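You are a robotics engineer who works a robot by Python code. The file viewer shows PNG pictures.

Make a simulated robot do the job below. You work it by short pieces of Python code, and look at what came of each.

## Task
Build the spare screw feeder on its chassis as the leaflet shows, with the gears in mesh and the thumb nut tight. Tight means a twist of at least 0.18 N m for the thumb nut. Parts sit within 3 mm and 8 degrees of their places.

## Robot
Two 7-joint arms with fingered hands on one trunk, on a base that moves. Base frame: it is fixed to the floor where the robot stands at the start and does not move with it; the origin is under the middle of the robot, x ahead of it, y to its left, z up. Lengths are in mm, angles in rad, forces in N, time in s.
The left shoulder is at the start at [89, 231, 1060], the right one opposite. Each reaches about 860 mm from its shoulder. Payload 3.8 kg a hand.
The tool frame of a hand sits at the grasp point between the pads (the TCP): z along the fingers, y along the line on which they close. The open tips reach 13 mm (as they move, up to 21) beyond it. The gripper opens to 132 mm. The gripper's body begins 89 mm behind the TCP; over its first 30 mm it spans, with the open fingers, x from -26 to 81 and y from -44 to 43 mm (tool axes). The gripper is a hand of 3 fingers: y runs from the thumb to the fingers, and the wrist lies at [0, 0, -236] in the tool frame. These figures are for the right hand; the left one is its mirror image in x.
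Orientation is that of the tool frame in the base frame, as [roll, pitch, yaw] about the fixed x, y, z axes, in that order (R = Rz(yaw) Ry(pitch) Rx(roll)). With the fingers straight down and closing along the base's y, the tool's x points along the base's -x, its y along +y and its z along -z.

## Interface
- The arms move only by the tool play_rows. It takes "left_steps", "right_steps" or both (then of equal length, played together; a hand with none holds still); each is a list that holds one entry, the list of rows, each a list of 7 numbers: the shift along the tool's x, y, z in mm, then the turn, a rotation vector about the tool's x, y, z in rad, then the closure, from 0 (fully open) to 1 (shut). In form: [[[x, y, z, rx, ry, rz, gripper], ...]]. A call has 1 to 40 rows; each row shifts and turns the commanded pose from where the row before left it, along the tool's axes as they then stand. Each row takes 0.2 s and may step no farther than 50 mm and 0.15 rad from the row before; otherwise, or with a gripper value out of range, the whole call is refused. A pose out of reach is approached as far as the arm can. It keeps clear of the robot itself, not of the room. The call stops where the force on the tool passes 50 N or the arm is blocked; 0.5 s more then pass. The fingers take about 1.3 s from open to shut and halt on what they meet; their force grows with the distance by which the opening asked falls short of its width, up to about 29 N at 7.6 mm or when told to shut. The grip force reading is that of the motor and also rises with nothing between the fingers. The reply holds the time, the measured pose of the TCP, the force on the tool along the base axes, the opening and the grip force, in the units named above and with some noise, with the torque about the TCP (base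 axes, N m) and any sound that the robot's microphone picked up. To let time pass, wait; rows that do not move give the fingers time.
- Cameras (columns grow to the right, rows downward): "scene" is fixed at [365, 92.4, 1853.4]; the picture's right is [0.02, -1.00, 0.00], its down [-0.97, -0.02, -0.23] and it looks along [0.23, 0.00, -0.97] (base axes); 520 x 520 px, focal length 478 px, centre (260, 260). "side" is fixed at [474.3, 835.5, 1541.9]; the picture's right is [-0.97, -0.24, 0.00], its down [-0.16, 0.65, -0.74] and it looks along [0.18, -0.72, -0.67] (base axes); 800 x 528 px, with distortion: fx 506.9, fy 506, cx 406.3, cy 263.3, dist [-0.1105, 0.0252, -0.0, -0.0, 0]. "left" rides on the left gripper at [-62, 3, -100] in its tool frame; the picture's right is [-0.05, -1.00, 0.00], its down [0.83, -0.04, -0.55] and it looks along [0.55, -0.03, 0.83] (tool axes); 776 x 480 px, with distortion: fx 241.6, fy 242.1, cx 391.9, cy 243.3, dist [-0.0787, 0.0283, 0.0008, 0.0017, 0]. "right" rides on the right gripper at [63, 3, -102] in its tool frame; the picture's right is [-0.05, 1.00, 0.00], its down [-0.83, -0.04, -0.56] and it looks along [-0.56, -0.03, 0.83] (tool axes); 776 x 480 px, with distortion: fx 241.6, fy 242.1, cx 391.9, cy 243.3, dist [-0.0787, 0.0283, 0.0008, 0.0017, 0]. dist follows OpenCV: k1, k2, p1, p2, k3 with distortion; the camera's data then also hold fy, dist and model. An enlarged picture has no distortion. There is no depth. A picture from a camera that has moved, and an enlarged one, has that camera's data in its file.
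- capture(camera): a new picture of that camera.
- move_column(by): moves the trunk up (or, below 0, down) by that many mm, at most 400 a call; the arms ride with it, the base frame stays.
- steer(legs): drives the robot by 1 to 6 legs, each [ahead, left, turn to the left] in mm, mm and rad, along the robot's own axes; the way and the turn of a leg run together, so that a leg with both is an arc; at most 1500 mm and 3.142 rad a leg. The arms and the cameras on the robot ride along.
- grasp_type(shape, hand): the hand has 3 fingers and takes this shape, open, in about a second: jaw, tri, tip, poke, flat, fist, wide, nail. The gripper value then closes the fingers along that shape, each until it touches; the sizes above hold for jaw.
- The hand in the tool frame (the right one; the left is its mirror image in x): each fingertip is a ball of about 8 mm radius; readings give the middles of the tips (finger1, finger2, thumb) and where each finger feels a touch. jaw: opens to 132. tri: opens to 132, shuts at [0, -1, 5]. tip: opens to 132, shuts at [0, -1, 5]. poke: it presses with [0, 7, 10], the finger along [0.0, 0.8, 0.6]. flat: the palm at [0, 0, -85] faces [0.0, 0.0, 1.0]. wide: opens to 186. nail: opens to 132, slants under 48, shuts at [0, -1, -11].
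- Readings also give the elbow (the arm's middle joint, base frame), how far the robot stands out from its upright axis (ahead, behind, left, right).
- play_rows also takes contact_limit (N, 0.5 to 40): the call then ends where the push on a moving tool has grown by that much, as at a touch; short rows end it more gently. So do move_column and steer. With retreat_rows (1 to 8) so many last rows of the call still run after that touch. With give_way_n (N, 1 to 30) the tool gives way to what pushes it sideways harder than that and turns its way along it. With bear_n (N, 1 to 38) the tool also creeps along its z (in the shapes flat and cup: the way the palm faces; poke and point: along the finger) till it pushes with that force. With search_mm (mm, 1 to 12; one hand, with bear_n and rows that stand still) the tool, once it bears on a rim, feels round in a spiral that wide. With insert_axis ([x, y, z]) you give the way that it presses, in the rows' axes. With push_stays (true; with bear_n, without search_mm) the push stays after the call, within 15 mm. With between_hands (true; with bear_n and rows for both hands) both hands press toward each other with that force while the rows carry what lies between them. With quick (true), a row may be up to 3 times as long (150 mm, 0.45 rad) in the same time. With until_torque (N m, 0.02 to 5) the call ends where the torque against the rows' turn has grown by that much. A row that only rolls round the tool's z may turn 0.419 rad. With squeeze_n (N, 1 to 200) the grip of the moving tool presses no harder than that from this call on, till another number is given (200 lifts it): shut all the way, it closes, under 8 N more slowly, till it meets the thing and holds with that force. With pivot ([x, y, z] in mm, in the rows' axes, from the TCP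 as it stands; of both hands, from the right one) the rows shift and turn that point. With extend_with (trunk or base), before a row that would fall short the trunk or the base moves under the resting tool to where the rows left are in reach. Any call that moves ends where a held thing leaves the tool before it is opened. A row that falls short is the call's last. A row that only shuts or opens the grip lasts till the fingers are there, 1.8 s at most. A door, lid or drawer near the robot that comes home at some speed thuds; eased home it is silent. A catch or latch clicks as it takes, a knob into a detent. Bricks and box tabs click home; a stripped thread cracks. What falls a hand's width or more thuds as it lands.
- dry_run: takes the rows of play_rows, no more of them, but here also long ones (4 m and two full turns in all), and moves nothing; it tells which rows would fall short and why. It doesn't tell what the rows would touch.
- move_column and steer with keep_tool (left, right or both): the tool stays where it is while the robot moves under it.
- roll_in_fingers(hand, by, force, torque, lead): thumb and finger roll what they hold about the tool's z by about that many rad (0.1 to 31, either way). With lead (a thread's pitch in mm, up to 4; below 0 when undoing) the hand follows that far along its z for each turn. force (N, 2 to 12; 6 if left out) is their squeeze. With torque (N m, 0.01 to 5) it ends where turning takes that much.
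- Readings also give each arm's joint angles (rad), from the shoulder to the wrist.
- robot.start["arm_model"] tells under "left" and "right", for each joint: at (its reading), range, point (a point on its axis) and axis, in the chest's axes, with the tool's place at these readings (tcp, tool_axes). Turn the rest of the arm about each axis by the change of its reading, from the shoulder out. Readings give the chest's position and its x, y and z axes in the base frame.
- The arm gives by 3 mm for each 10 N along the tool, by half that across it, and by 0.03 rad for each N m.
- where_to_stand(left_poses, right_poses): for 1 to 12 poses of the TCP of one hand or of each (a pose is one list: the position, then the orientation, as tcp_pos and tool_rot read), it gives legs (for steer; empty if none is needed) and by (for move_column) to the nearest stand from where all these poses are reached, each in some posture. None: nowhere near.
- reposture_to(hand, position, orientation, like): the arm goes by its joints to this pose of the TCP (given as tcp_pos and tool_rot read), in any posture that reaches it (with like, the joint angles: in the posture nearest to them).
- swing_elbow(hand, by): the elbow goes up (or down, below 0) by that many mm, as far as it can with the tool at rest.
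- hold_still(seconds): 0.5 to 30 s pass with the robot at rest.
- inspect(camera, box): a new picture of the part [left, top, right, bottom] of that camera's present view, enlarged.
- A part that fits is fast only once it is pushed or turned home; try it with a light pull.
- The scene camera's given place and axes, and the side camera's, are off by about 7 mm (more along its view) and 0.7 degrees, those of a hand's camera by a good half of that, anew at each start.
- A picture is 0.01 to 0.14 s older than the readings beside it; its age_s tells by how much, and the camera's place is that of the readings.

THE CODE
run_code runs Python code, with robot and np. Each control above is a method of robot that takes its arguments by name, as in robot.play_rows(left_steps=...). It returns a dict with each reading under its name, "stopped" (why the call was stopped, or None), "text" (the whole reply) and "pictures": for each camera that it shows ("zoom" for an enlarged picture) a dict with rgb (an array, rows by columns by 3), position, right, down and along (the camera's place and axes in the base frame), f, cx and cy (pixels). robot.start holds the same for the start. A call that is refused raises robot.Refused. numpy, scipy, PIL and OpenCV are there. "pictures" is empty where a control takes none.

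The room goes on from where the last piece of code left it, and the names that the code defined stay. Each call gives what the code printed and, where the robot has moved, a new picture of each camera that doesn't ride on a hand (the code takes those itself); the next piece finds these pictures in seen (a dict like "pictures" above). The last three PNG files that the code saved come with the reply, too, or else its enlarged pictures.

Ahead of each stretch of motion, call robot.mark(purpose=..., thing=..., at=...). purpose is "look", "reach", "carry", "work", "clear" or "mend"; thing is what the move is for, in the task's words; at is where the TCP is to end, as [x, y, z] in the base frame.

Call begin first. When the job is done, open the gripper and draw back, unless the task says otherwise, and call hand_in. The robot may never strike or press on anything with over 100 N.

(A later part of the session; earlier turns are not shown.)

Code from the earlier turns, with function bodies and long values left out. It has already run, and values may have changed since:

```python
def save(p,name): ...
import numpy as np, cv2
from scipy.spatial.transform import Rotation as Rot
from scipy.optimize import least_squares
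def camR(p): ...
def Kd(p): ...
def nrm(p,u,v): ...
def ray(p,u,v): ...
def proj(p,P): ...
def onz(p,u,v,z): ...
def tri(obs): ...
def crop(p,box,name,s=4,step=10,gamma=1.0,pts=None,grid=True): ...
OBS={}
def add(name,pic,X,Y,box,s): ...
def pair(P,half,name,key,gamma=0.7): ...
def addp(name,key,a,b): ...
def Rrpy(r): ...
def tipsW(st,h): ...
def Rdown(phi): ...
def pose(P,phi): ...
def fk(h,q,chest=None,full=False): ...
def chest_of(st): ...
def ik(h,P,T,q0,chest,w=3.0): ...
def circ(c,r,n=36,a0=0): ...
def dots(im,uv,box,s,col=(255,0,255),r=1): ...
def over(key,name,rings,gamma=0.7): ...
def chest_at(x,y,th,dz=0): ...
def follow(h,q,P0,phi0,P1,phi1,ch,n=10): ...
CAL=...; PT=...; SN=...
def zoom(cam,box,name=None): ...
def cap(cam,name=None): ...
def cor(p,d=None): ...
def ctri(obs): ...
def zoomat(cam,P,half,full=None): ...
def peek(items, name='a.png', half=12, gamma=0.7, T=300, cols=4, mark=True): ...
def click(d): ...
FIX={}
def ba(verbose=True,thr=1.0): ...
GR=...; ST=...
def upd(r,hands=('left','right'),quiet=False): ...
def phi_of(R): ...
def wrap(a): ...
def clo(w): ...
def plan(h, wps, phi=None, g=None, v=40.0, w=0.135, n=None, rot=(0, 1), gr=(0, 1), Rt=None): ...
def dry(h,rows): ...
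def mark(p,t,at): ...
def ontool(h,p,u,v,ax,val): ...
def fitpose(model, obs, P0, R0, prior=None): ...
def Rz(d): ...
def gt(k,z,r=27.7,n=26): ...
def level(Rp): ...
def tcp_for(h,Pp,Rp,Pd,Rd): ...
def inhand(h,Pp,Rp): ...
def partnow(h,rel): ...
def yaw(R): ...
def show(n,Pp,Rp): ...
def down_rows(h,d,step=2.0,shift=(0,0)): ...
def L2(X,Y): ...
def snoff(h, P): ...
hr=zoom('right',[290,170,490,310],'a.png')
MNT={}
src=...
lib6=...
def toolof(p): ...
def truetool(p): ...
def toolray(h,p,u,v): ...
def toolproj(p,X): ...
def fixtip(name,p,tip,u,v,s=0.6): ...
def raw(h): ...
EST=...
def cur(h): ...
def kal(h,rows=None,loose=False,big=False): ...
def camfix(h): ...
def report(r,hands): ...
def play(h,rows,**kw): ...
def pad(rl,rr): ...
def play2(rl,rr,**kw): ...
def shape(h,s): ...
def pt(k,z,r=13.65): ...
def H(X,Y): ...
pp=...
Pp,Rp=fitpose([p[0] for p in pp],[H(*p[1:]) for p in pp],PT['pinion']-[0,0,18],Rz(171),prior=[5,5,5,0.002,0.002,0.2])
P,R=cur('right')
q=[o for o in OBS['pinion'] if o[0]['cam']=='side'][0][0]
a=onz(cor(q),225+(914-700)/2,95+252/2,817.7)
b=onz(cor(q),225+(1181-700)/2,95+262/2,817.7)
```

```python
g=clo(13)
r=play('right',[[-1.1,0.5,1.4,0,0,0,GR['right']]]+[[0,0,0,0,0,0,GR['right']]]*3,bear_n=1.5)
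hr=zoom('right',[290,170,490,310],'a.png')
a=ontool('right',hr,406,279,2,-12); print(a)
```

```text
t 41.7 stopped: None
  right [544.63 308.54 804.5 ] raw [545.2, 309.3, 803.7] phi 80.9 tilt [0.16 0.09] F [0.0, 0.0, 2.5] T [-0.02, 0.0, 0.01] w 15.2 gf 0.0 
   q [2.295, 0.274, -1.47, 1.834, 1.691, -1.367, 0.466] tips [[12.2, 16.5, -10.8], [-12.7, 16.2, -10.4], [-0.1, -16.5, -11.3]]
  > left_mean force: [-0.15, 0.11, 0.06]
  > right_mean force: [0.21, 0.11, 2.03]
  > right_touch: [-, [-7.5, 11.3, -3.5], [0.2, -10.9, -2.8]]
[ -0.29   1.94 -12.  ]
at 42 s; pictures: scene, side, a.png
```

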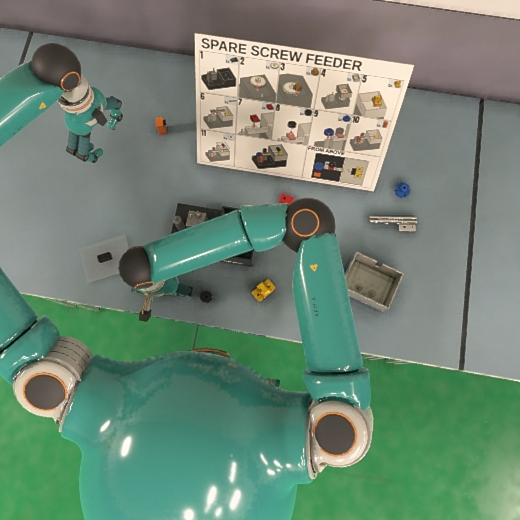

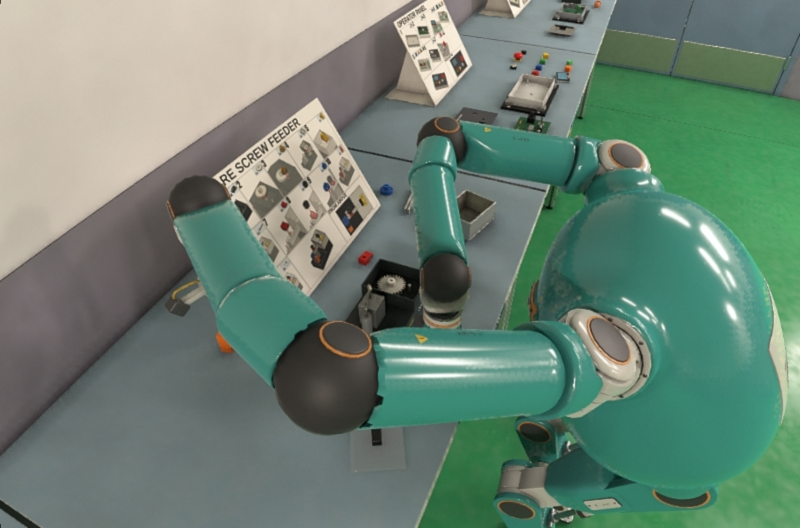

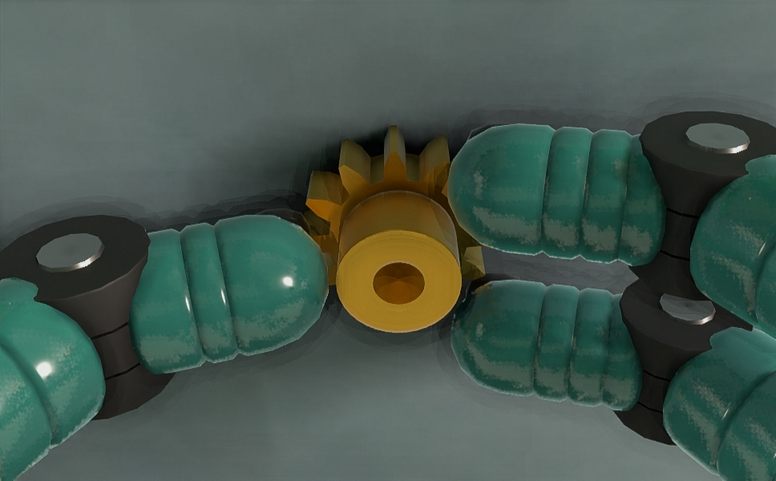

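```python
r=play('right',[[0,0,0,0,0,0,1.0]]*5,bear_n=2,squeeze_n=8)
hr=zoom('right',[290,170,490,310],'a.png')
if ST['right_grasp_force']>4:
    mark('carry','brass pinion',PT['pinS']+[0,0,5])
    r=play('right',[[0,0,-3,0,0,0,1.0],[0,0,-6,0,0,0,1.0],[0,0,-8,0,0,0,1.0]])
    hr=zoom('right',[340,185,440,285]); crop(hr,[160,0,620,480],'b.png',s=2,step=40,gamma=0.7)
```

```text
t 43.2 stopped: None
  right [544.66 308.75 804.09] raw [545.1, 309.1, 803.3] phi 80.9 tilt [0.1 0.1] F [0.0, 0.4, 0.6] T [0.03, 0.05, -0.04] w 8.6 gf 7.9 
   q [2.293, 0.274, -1.47, 1.836, 1.689, -1.367, 0.466] tips [[12.3, 11.1, -11.3], [-11.7, 12.5, -12.2], [-0.7, -11.6, -13.1]]
  > left_mean force: [-0.02, 0.15, -0.1]
  > right_mean force: [0.22, 0.12, 1.11]
  > right_touch: [[6.0, 6.4, -6.6], [-5.7, 7.4, -6.9], [-0.1, -6.3, -12.1]]
t 44.3 stopped: None
  right [544.9  308.91 820.94] raw [545.6, 308.1, 820.1] phi 80.8 tilt [0.11 0.07] F [-0.2, 0.8, 0.0] T [0.01, 0.01, -0.01] w 7.6 gf 7.6 
   q [2.313, 0.286, -1.442, 1.836, 1.719, -1.391, 0.461] tips [[12.3, 11.1, -11.3], [-12.3, 11.2, -10.7], [-0.7, -11.6, -13.1]]
  > right_touch: [[6.0, 6.4, -8.4], [-5.8, 7.0, -7.9], [0.2, -6.4, -10.8]]
at 44 s; pictures: scene, side, a.png, b.png
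```

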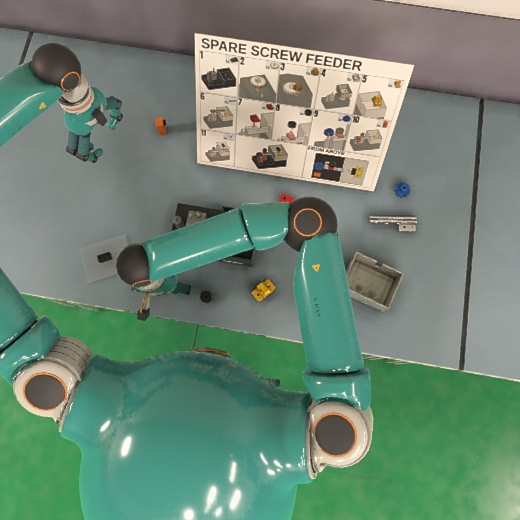

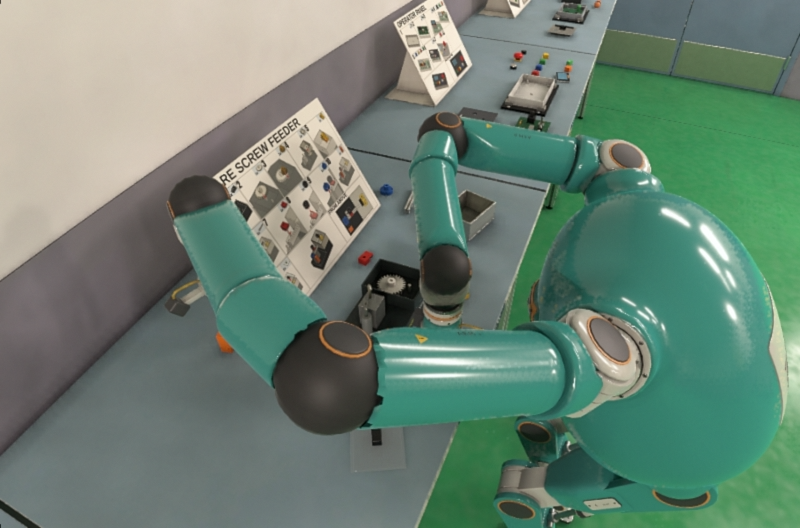

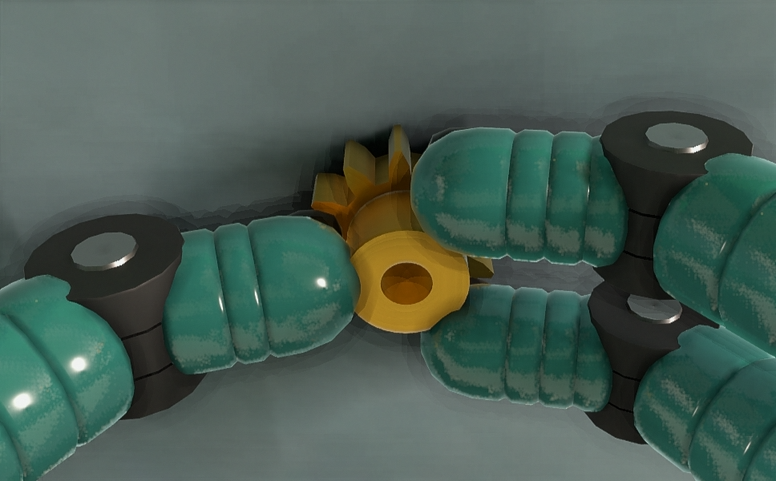

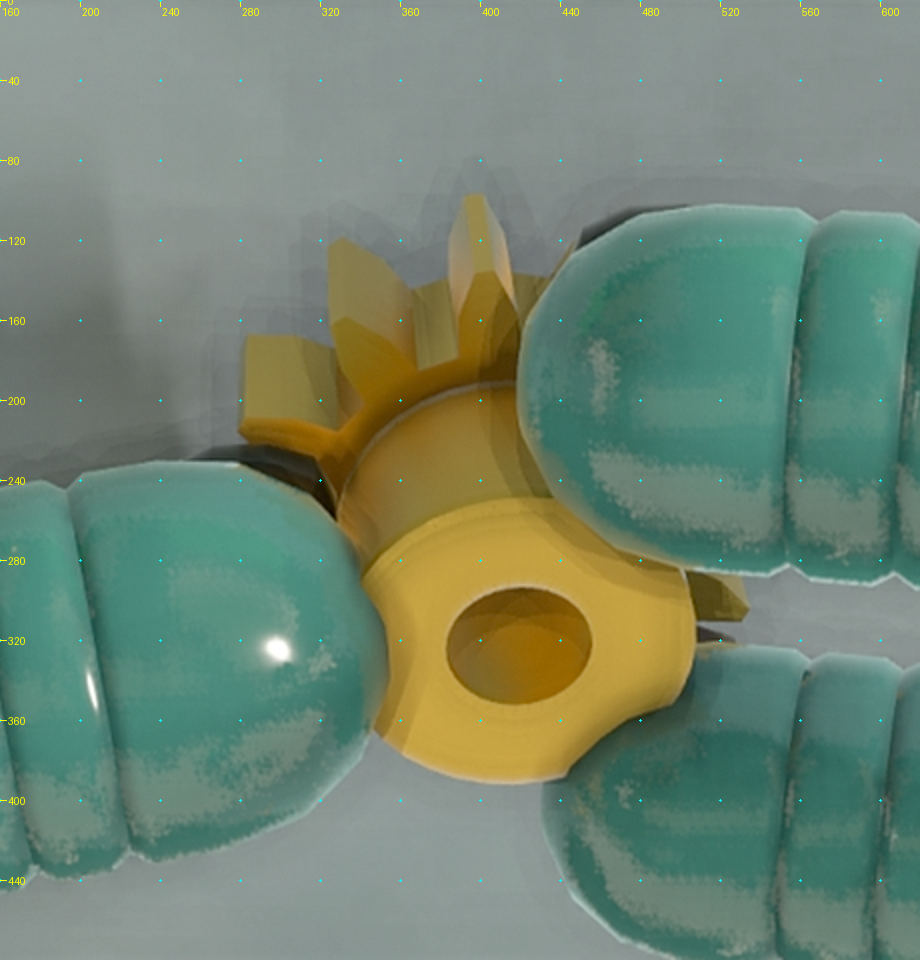

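```python
ps=PT['pinS']
rows,_=plan('right',[[552,290,865],[595,200,905],ps+[-3,1,42],ps+[0,-1,27]],phi=81,v=28); print(len(rows))
r=play('right',rows)
hr=zoom('right',[330,180,450,320]); crop(hr,[160,0,620,480],'a.png',s=2.4,step=40,gamma=0.7)
peek([('right',k) for k in ['w_fl','w_fr','w_bl','w_br','stud','dowel','yh1','red']],name='b.png',half=10,T=300,cols=4)
P,R=cur('right'); hd=zoomat('side',P+[0,0,-12],45); crop(hd,[140,0,660,525],'c.png',s=2,step=40,gamma=0.7)
```

```text
12
t 47.0 stopped: None
  right [634.79 152.03 886.2 ] raw [633.7, 151.4, 885.4] phi 81.3 tilt [ 0.04 -0.46] F [-0.2, -0.1, -0.5] T [0.02, 0.01, -0.02] w 5.8 gf 8.1 
   q [2.258, 0.791, -1.34, 1.943, 1.819, -1.548, 0.072] tips [[12.3, 11.2, -9.6], [-12.3, 11.2, -10.7], [0.4, -12.3, -12.3]]
  > right_touch: [[6.3, 6.4, -6.5], [-6.7, 7.4, -6.3], [0.2, -6.1, -10.6]]
at 47 s; pictures: scene, side, a.png, b.png, c.png
```

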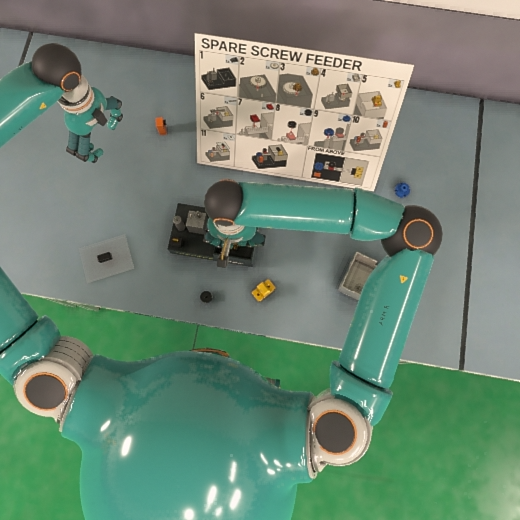

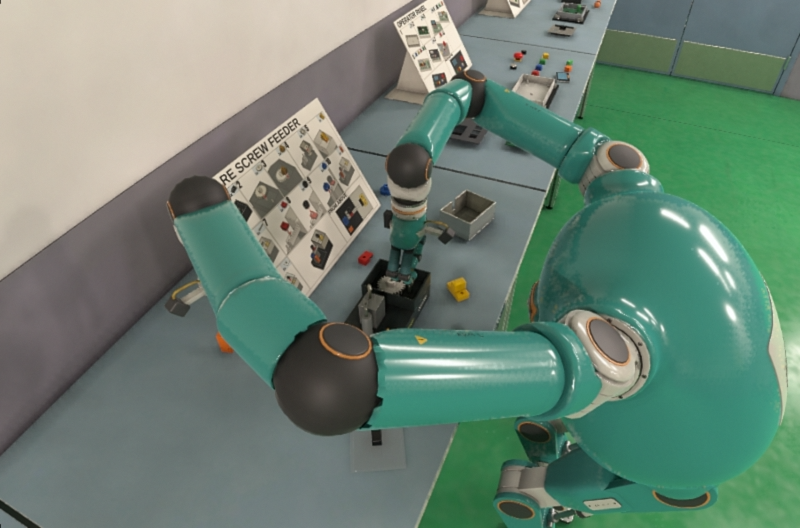

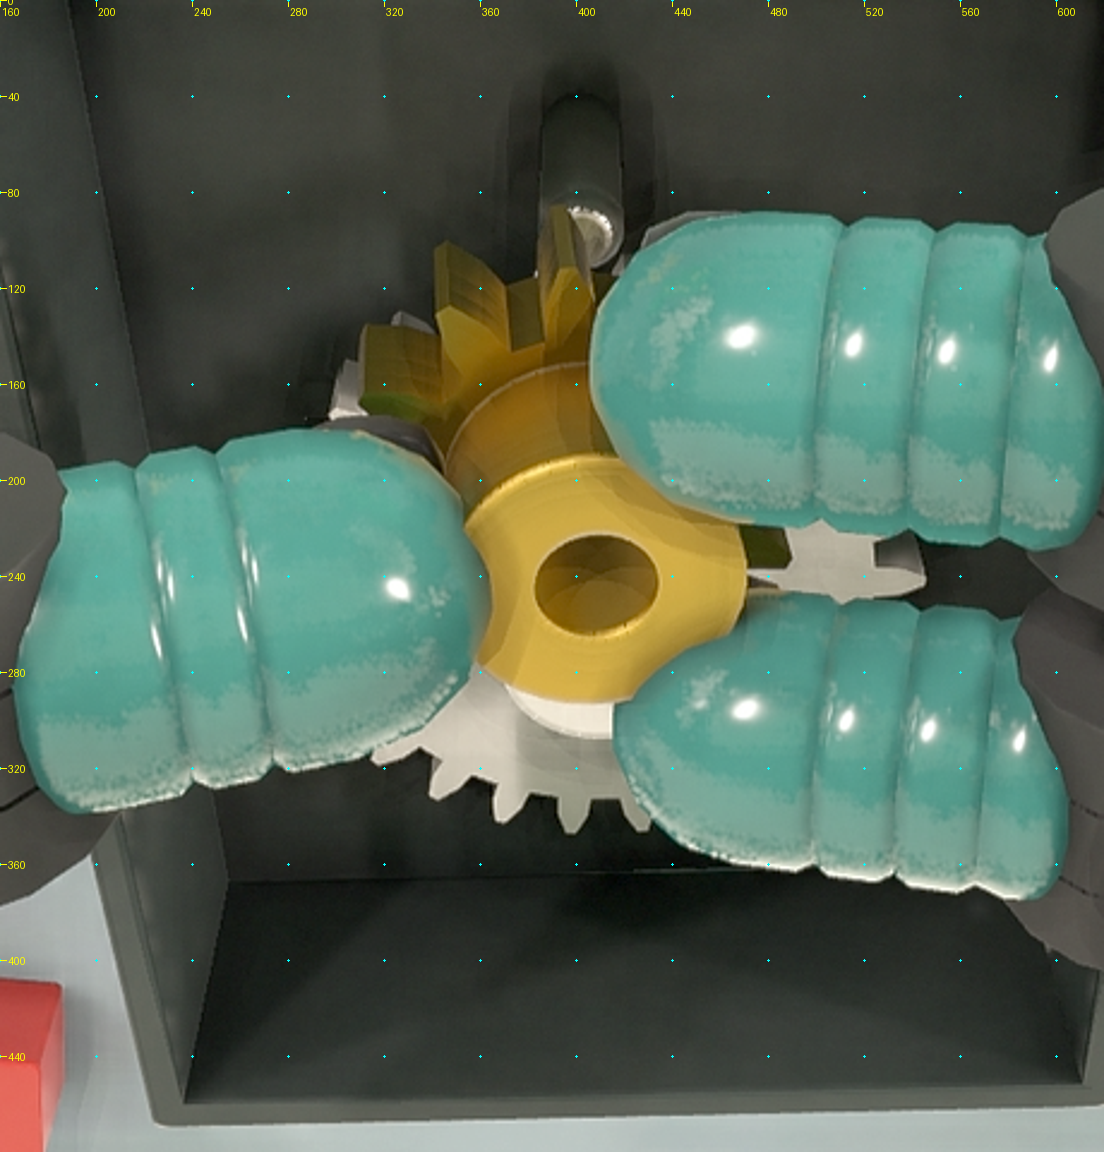

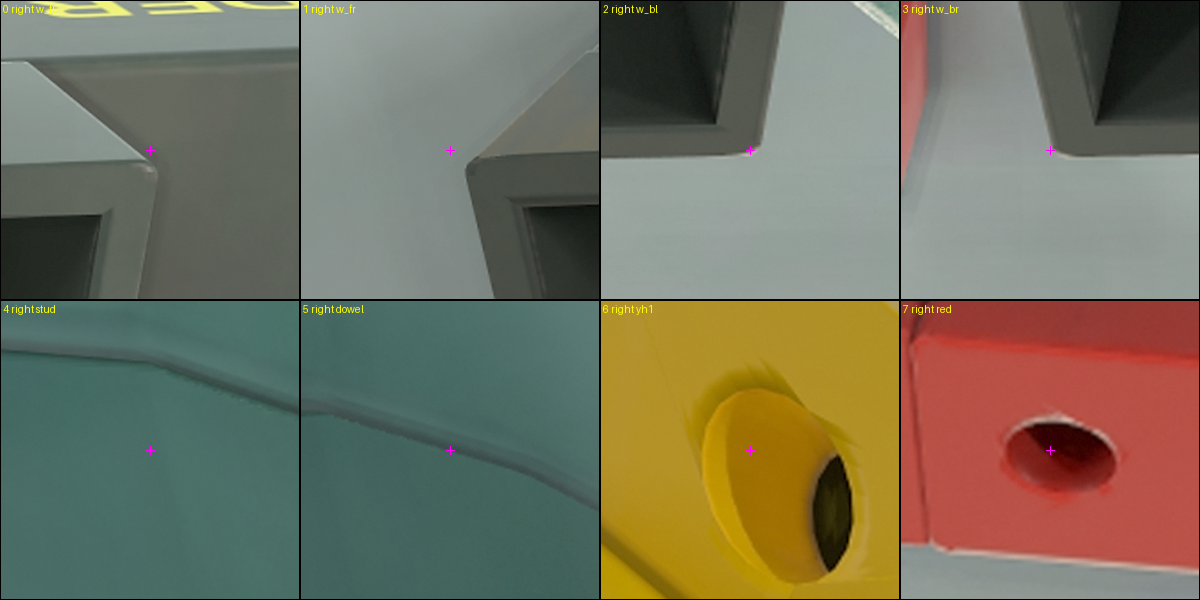

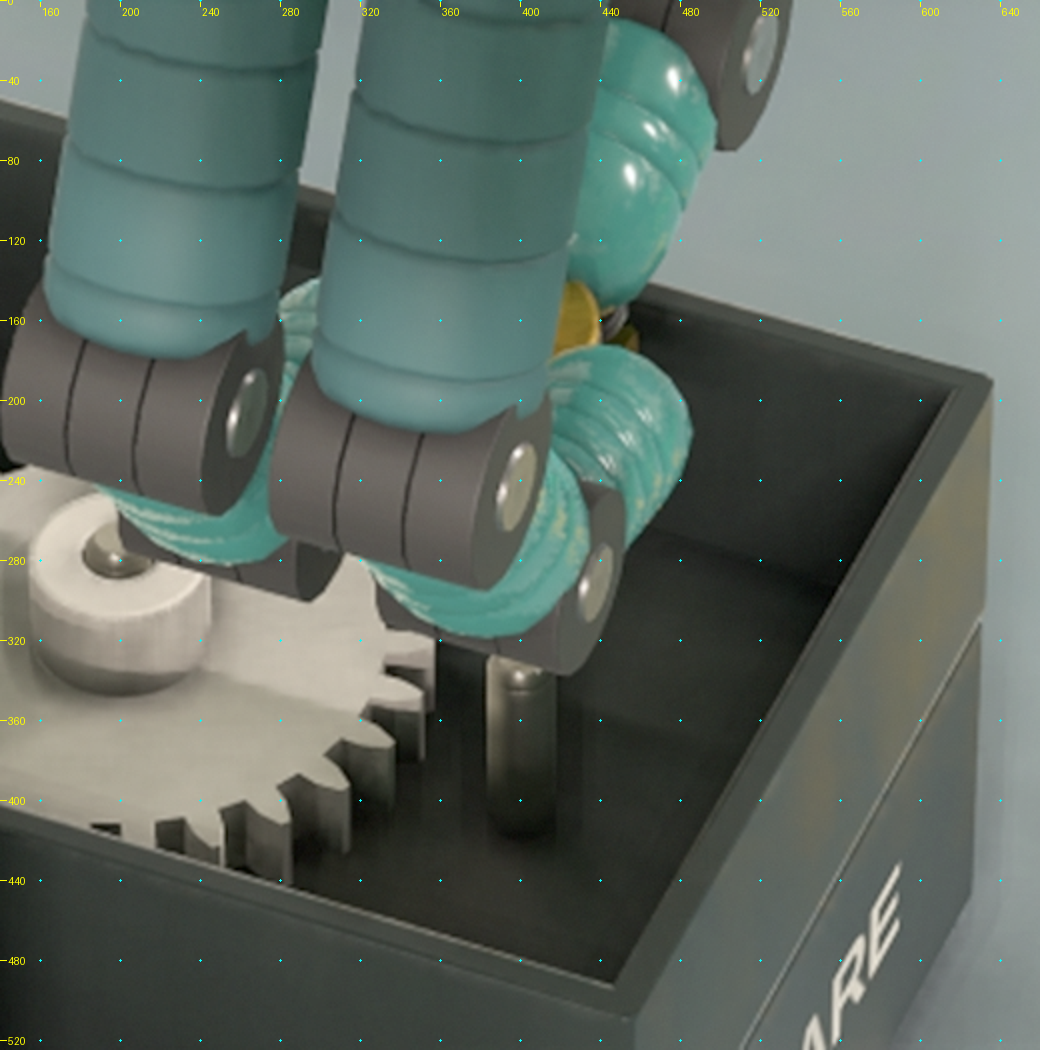

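```python
lib7=r'''
def fit(feats,P0,R0,prior=None,quiet=False):
    # feats: (kind, geom, (pic,u,v)); kind p: point; c: circle (centre, r) in a part xy-plane; l: line (a,b); y: silhouette of a z-cylinder (centre, r)
    rays=[ray(cor(f[2][0]),f[2][1],f[2][2]) for f in feats]
    def res(x):
        R=Rot.from_rotvec(x[3:]).as_matrix()@R0; P=P0+x[:3]; out=[]
        for (k,g,_),(o,d) in zip(feats,rays):
            o=R.T@(o-P); d=R.T@d
            if k=='p': X=np.array(g)-o; out.append(X-d*(X@d))
            elif k=='c':
                c=np.array(g[0],float); X=o+d*(c[2]-o[2])/d[2]-c; n=X/np.linalg.norm(X); t=np.cross([0,0,1],n); m=np.cross(t,d); m/=np.linalg.norm(m)
                out.append([(np.linalg.norm(X)-g[1])*abs(m@n)])
            elif k=='l':
                a=np.array(g[0],float); m=np.cross(np.array(g[1])-a,d); out.append([(a-o)@m/np.linalg.norm(m)])
            elif k=='y':
                m=np.cross([0,0,1],d); out.append([abs((np.array(g[0])-o)@m/np.linalg.norm(m))-g[1]])
        return out
    def f(x):
        e=np.concatenate(res(x))/0.15
        return e if prior is None else np.r_[e,x/np.array(prior)]
    s=least_squares(f,np.zeros(6),loss='soft_l1',f_scale=2); C=np.linalg.pinv(s.jac.T@s.jac)
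    if not quiet: print(' errs',np.array([np.linalg.norm(e) for e in res(s.x)]),'sd',np.sqrt(np.diag(C))*[1,1,1,57,57,57])
    return P0+s.x[:3],Rot.from_rotvec(s.x[3:]).as_matrix()@R0
def px(p,box,s): return lambda X,Y:(p,box[0]+X/s,box[1]+Y/s)
'''
open('lib7.py','w').write(lib7); exec(lib7)
click({0:(158,160),1:(464,160),2:(760,154),3:(1057,157),6:(778,484),7:(1061,455)})
H=px(hr,(160,0),2.4)
OBS['pinS'].append(H(583,237)); ba(False); P,R=camfix('right'); print(P,PT['pinS'])
F=[('p',pt(0,0),H(559,206)),('p',pt(0,8),H(567,268)),('p',pt(1,0),H(441,244)),('p',pt(1,8),H(442,311)),('p',pt(2,0),H(364,327)),('p',pt(2,8),H(360,400)),('p',[0,0,18],H(597,584)),
('c',([0,0,17.6],8),H(747,575)),('c',([0,0,17.8],7.9),H(585,702)),('c',([0,0,17.8],7.85),H(590,454)),('c',([0,0,8],8),H(570,365)),('c',([0,0,8],8),H(480,410)),('p',pt(-3,8),H(791,563))]
Pp,Rp=fit(F,P+[0,0,-6],Rz(171)); show('pinion',Pp,Rp); print(R.T@(Pp-P))
lp=zoomat('left',Pp+[0,0,8],25); 
tips=np.array([pt(k,z) for k in range(12) for z in (0,8)])@Rp.T+Pp
crop(lp,[140,0,640,480],'a.png',s=2,step=40,gamma=0.7,pts=proj(cor(lp),tips))
hs=zoomat('scene',Pp+[0,0,8],30); crop(hs,[0,0,520,520],'b.png',s=1.5,step=40,gamma=0.7,pts=proj(cor(hs),tips));
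```

```text
[635.64 151.83 886.77] [634.12 153.82 859.89]
 errs [0.37 0.43 0.17 0.39 0.43 0.34 0.24 0.22 0.25 0.04 0.02 0.38 4.91] sd [0.34 0.32 0.68 1.08 0.8  1.14]
pinion [635.9  152.09 881.93] tilt [-1.19  6.37] yaw 168.5
[-0.21  0.34  4.84]
at 47 s; pictures: a.png, b.png
```

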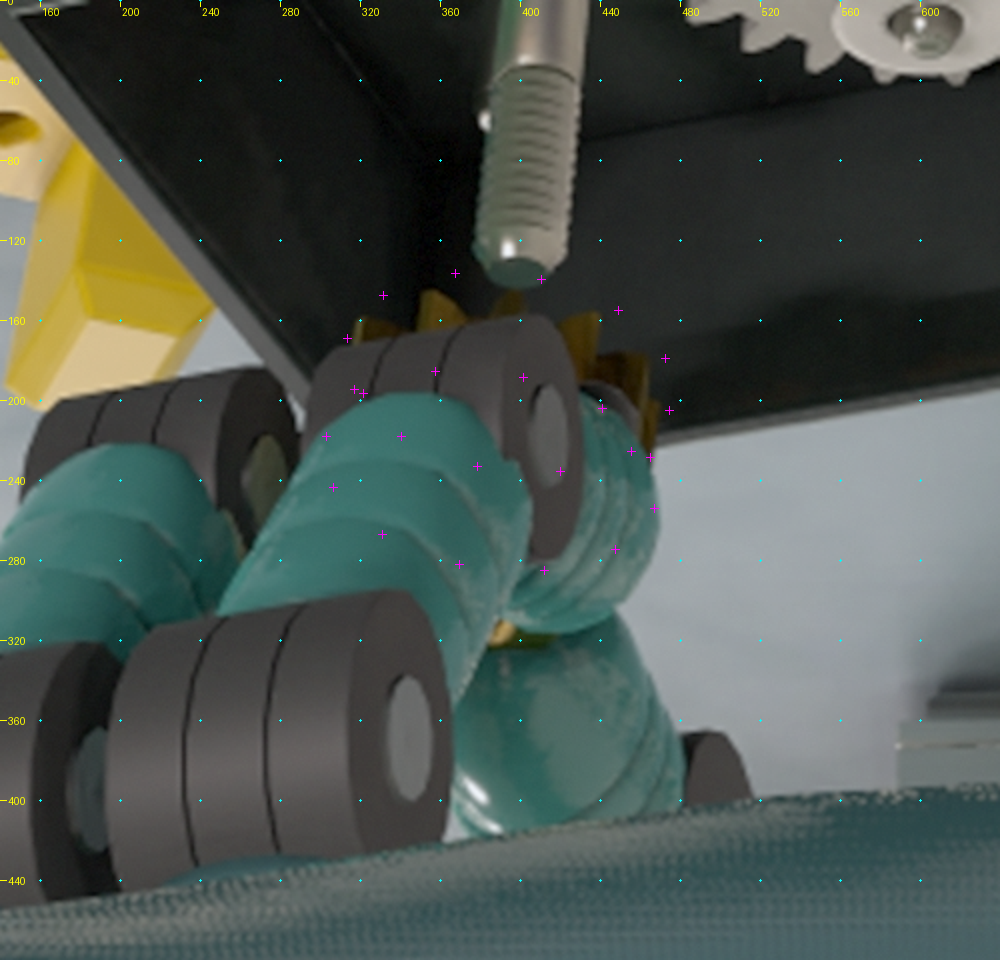

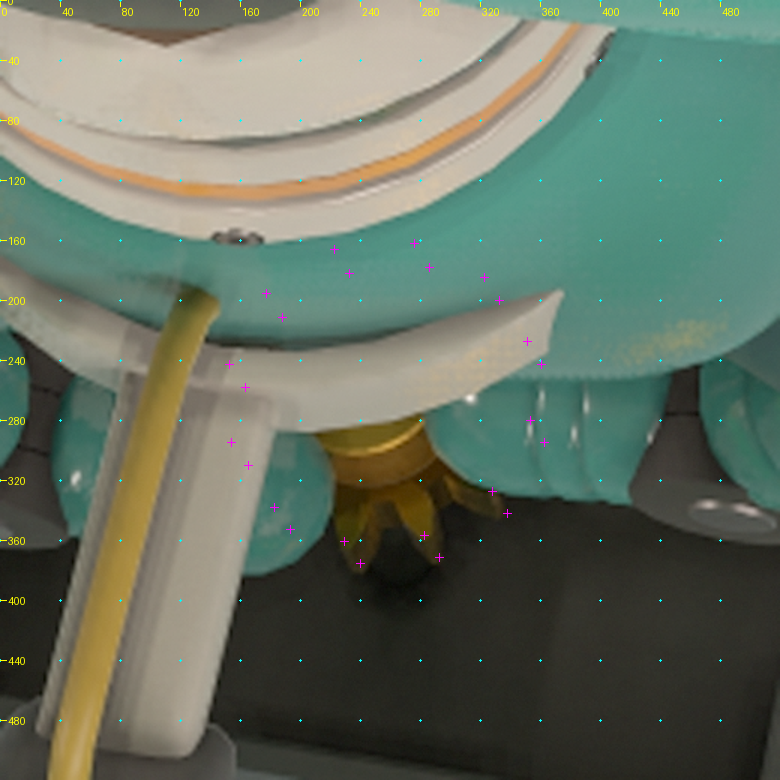

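```python
HL=px(lp,(140,0),2); HS=px(hs,(0,0),1.5)
OBS['stud'].append(HL(519,273)); OBS['pinB'].append(HL(928,43)); ba(False)
def nearest(ob,cands,Pp,Rp):
    uv=proj(cor(ob[0]),np.array(cands)@Rp.T+Pp); i=np.argmin(np.linalg.norm(uv-ob[1:],axis=1)); return i
bot=[pt(k,0) for k in range(12)]
F2=F[:-1]
for ob in [HL(362,320),HL(428,291),HL(517,292),HL(597,313),HL(647,355),HS(358,572),HS(436,566),HS(503,516)]:
    i=nearest(ob,bot,Pp,Rp); print(i,end=' '); F2.append(('p',bot[i],ob))
Pp,Rp=fit(F2,Pp,Rp); show('pinion',Pp,Rp); P,R=camfix('right'); print(R.T@(Pp-P))
tips=np.array([pt(k,z) for k in range(12) for z in (0,8)])@Rp.T+Pp
crop(lp,[280,100,520,260],'a.png',s=4,step=40,gamma=0.5,pts=proj(cor(lp),tips)); crop(hr,[280,60,520,320],'b.png',s=3.5,step=40,gamma=0.6,pts=proj(cor(hr),tips));
```

```text
10 9 8 7 6 0 1 2  errs [0.16 0.14 0.09 0.15 0.05 0.15 0.17 0.01 0.02 0.27 0.19 0.33 0.14 0.14 0.19 0.05 0.13 0.1  0.46 0.15] sd [0.09 0.07 0.08 0.39 0.41 0.3 ]
pinion [635.2  152.93 881.76] tilt [1.42 4.15] yaw 171.6
[0.6  1.08 5.02]
at 47 s; pictures: a.png, b.png
```

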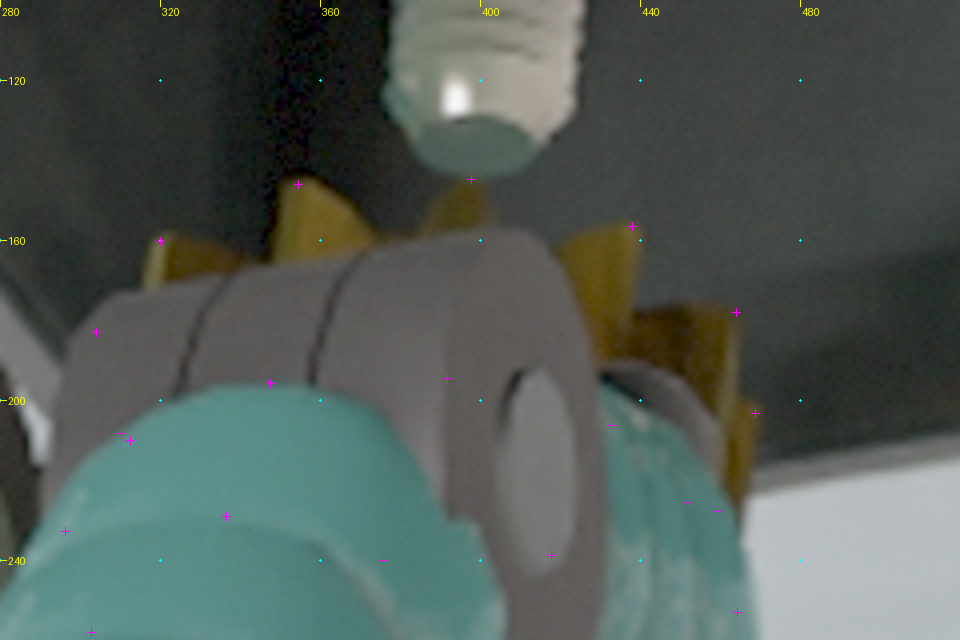

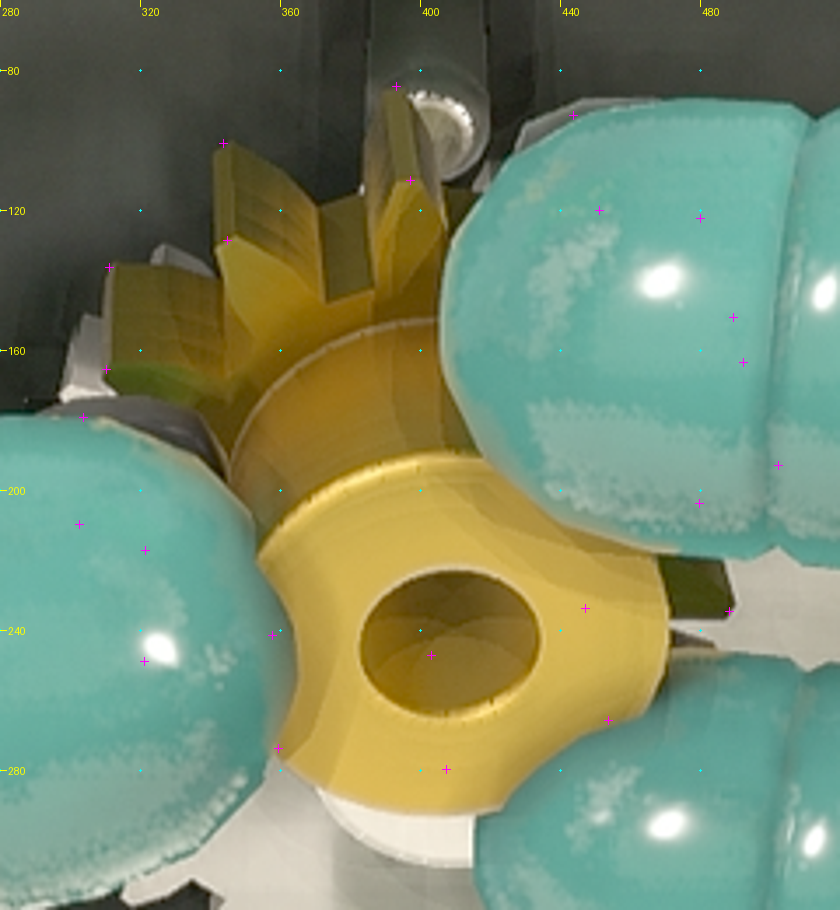

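```python
rel=inhand('right',Pp,Rp); ps=PT['pinS']
Rd=Rot.from_euler('x',-2.4,degrees=True).as_matrix()@Rz(170.7); show('want',ps,Rd)
Pn,ph,tl=tcp_for('right',Pp,Rp,ps+[0,0,2.5],Rd)
rows,_=plan('right',[Pn],phi=ph,Rt=tl,v=6.5)
r=play('right',rows); show('pinion',*partnow('right',rel))
hr=zoom('right',[330,180,450,320]); crop(hr,[160,0,620,480],'a.png',s=2.0,step=40,gamma=0.7,pts=[[f[2][1],f[2][2]] for f in F[:7]])
peek([('right',k) for k in ['w_fl','w_fr','w_bl','w_br']],name='b.png',half=8,T=300,cols=4)
```

```text
want [634.11 153.79 859.92] tilt [0.  2.4] yaw 170.7
t 48.2 stopped: None
  right [634.2  153.03 867.29] raw [633.7, 155.2, 866.5] phi 80.6 tilt [1.34 1.48] F [-0.1, -0.5, 0.2] T [-0.03, -0.02, 0.01] w 5.8 gf 7.7 
   q [2.215, 0.803, -1.351, 1.993, 1.756, -1.491, 0.11] tips [[12.3, 11.2, -9.6], [-12.3, 11.2, -10.7], [0.4, -12.3, -12.3]]
  > right_touch: [[5.8, 6.8, -7.4], [-7.3, 7.0, -7.2], [-0.2, -5.9, -10.3]]
pinion [633.89 154.32 862.3 ] tilt [0.13 2.16] yaw 171.0
at 48 s; pictures: scene, side, a.png, b.png
```

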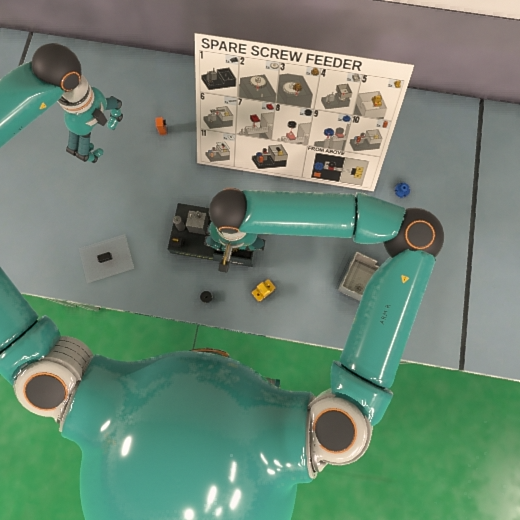

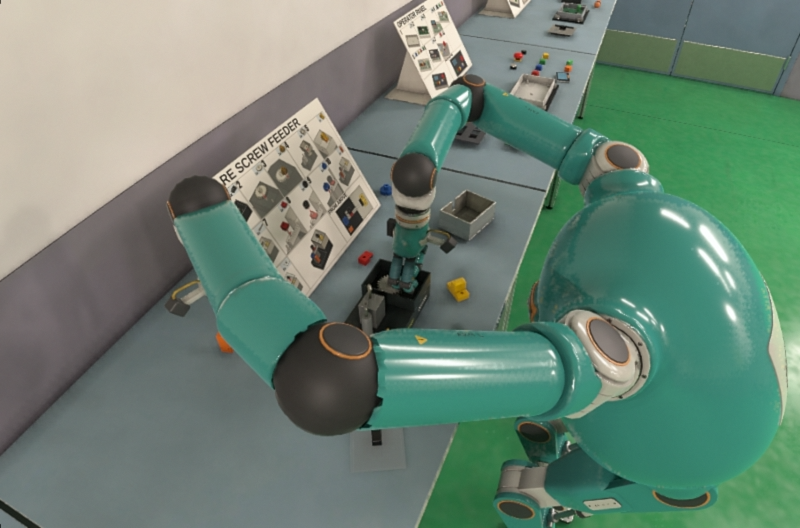

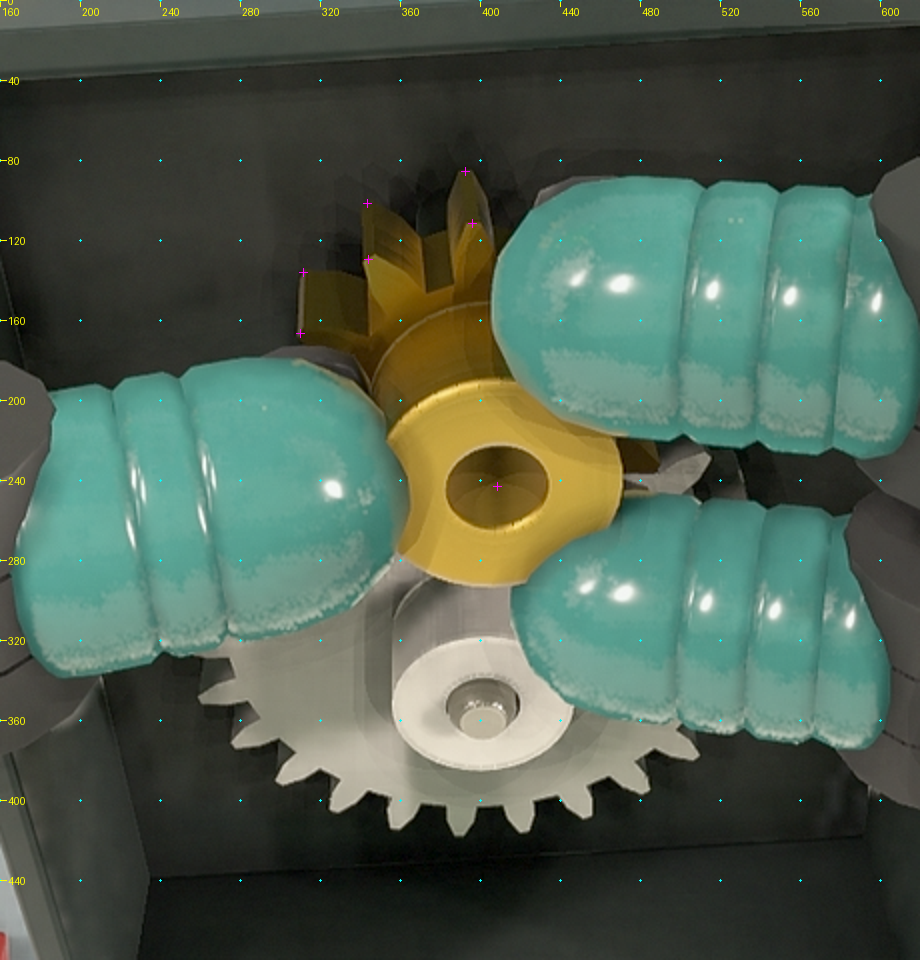

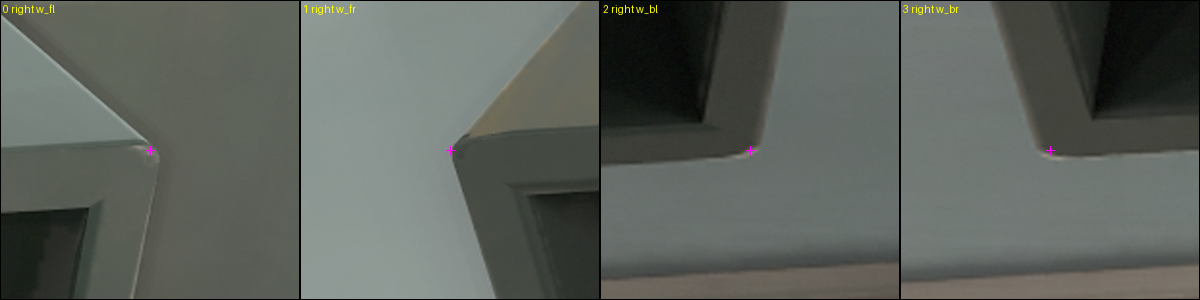

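```python
click({0:(161,143),1:(447,141),2:(761,154),3:(1040,161)}); H=px(hr,(160,0),2.0); OBS['pinB'].append(H(483,723)); ba(False)
P,R=camfix('right'); Pp,Rp=partnow('right',rel); show('pinion',Pp,Rp); d=PT['pinS']-Pp; print(d)
r=play('right',down_rows('right',0.01,shift=d[:2])+down_rows('right',-d[2]+7.0,1.4),contact_limit=3); show('pinion',*partnow('right',rel))
hr=zoom('right',[330,180,450,320]); crop(hr,[160,0,620,480],'a.png',s=2.0,step=40,gamma=0.7,pts=[[f[2][1],f[2][2]] for f in F[:7]])
peek([('right',k) for k in ['w_fl','w_fr','w_bl','w_br']],name='b.png',half=8,T=300,cols=4)
```

```text
pinion [633.51 155.26 861.68] tilt [0.05 2.19] yaw 170.9
[ 0.58 -1.42 -1.77]
t 50.6 stopped: stopped in row 8 (right hand): the force on the tool changed by as much as was asked; the commanded pose now lies on the row's line, as far along as the tool got
  right [634.63 152.58 859.97] raw [635.2, 153.0, 859.2] phi 80.7 tilt [1.26 1.42] F [0.0, -0.2, -0.4] T [-0.03, 0.0, 0.01] w 5.8 gf 7.8 
   q [2.203, 0.801, -1.358, 1.995, 1.742, -1.485, 0.108] tips [[12.3, 11.2, -9.6], [-12.3, 11.2, -10.7], [0.4, -12.3, -12.3]]
  > right_touch: [[5.7, 6.5, -6.8], [-7.2, 5.0, -5.5], [0.4, -6.5, -9.8]]
pinion [634.32 153.86 854.97] tilt [0.2  2.23] yaw 171.0
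at 51 s; pictures: scene, side, a.png, b.png
```

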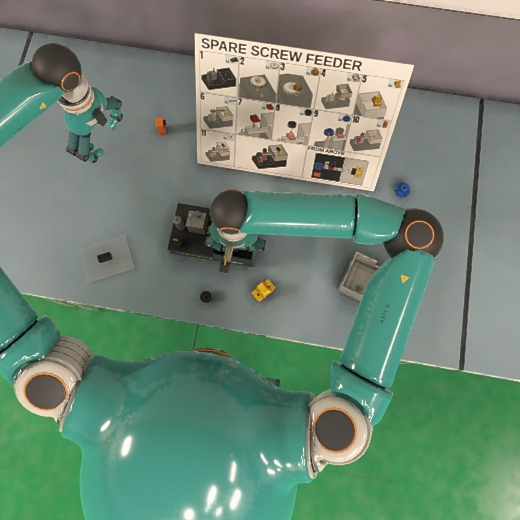

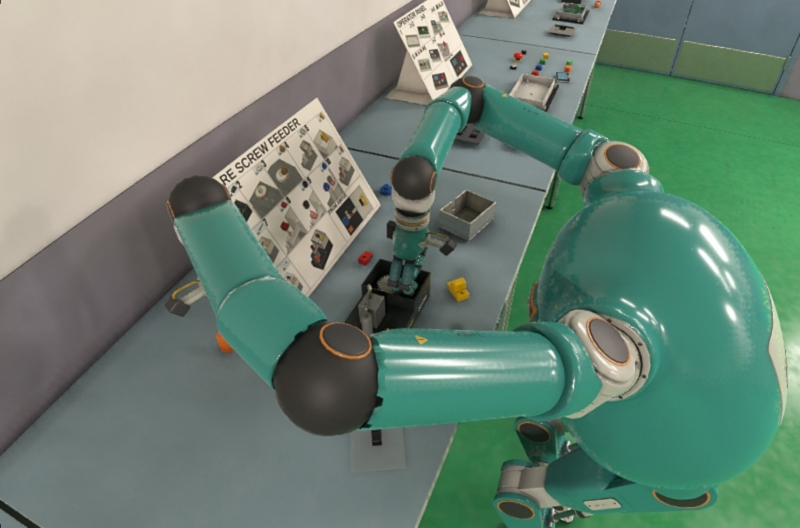

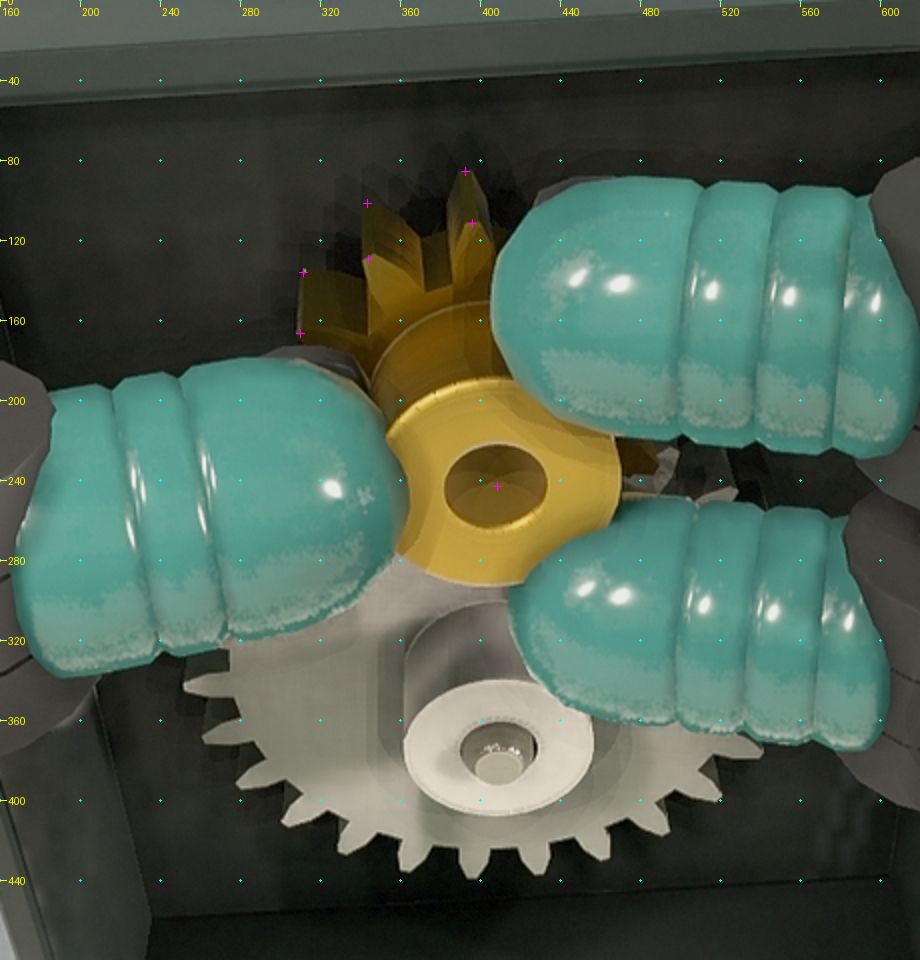

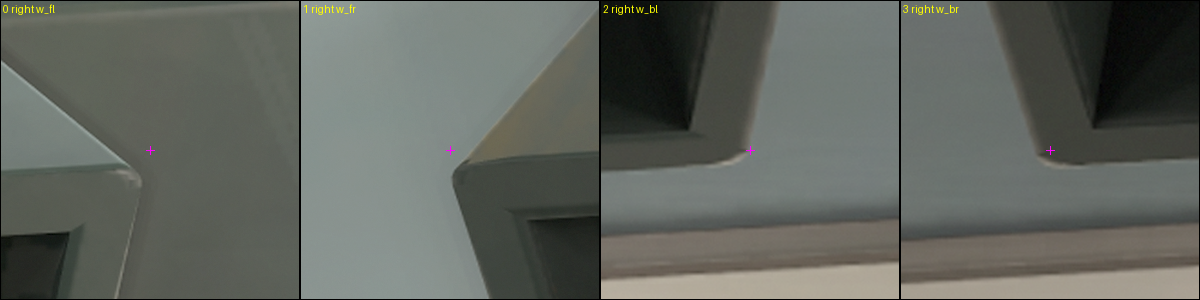

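```python
click({0:(143,168),1:(447,166),2:(746,162),3:(1042,168)}); H=px(hr,(160,0),2.0); OBS['pinB'].append(H(499,769)); ba(False)
P,R=camfix('right'); Pp,Rp=partnow('right',rel); show('pinion',Pp,Rp); print(PT['pinS'])
for X,Y in [(343,853),(407,871),(473,877),(540,875),(606,858),(286,825),(237,786)]:
    _,u,v=H(X,Y); q=onz(cor(hr),u,v,848)-PT['pinB']; a=np.degrees(np.arctan2(q[1],q[0])); print(np.hypot(*q[:2]).round(1),(((170.7-a)/(360/26))%1).round(2),end='; ')
if Pp[2]<PT['pinS'][2]-3:
    mark('clear','brass pinion',P+[0,0,30]); g=clo(17)
    r=play('right',[[0,0,0,0,0,0,g],[0,0,-3,0,0,0,g],[0,0,-8,0,0,0,g],[0,0,-10,0,0,0,g]])
    hr=zoom('right',[310,150,470,300]); crop(hr,[130,0,650,480],'a.png',s=2.0,step=40,gamma=0.7)
```

```text
pinion [634.41 153.9  855.39] tilt [0.19 2.3 ] yaw 171.0
[634.15 153.81 859.96]
27.7 0.46; 27.7 0.46; 27.6 0.47; 27.9 0.49; 27.6 0.48; 27.7 0.46; 27.7 0.49; t 52.7 stopped: None
  right [634.36 152.21 881.54] raw [634.4, 152.8, 882.1] phi 80.6 tilt [1.31 1.43] F [0.4, 0.5, -1.6] T [0.01, 0.01, 0.0] w 16.5 gf 0.1 
   q [2.231, 0.813, -1.326, 1.983, 1.784, -1.517, 0.098] tips [[11.6, 16.4, -10.6], [-11.5, 16.2, -10.4], [0.4, -17.8, -11.6]]
at 53 s; pictures: scene, side, a.png
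```

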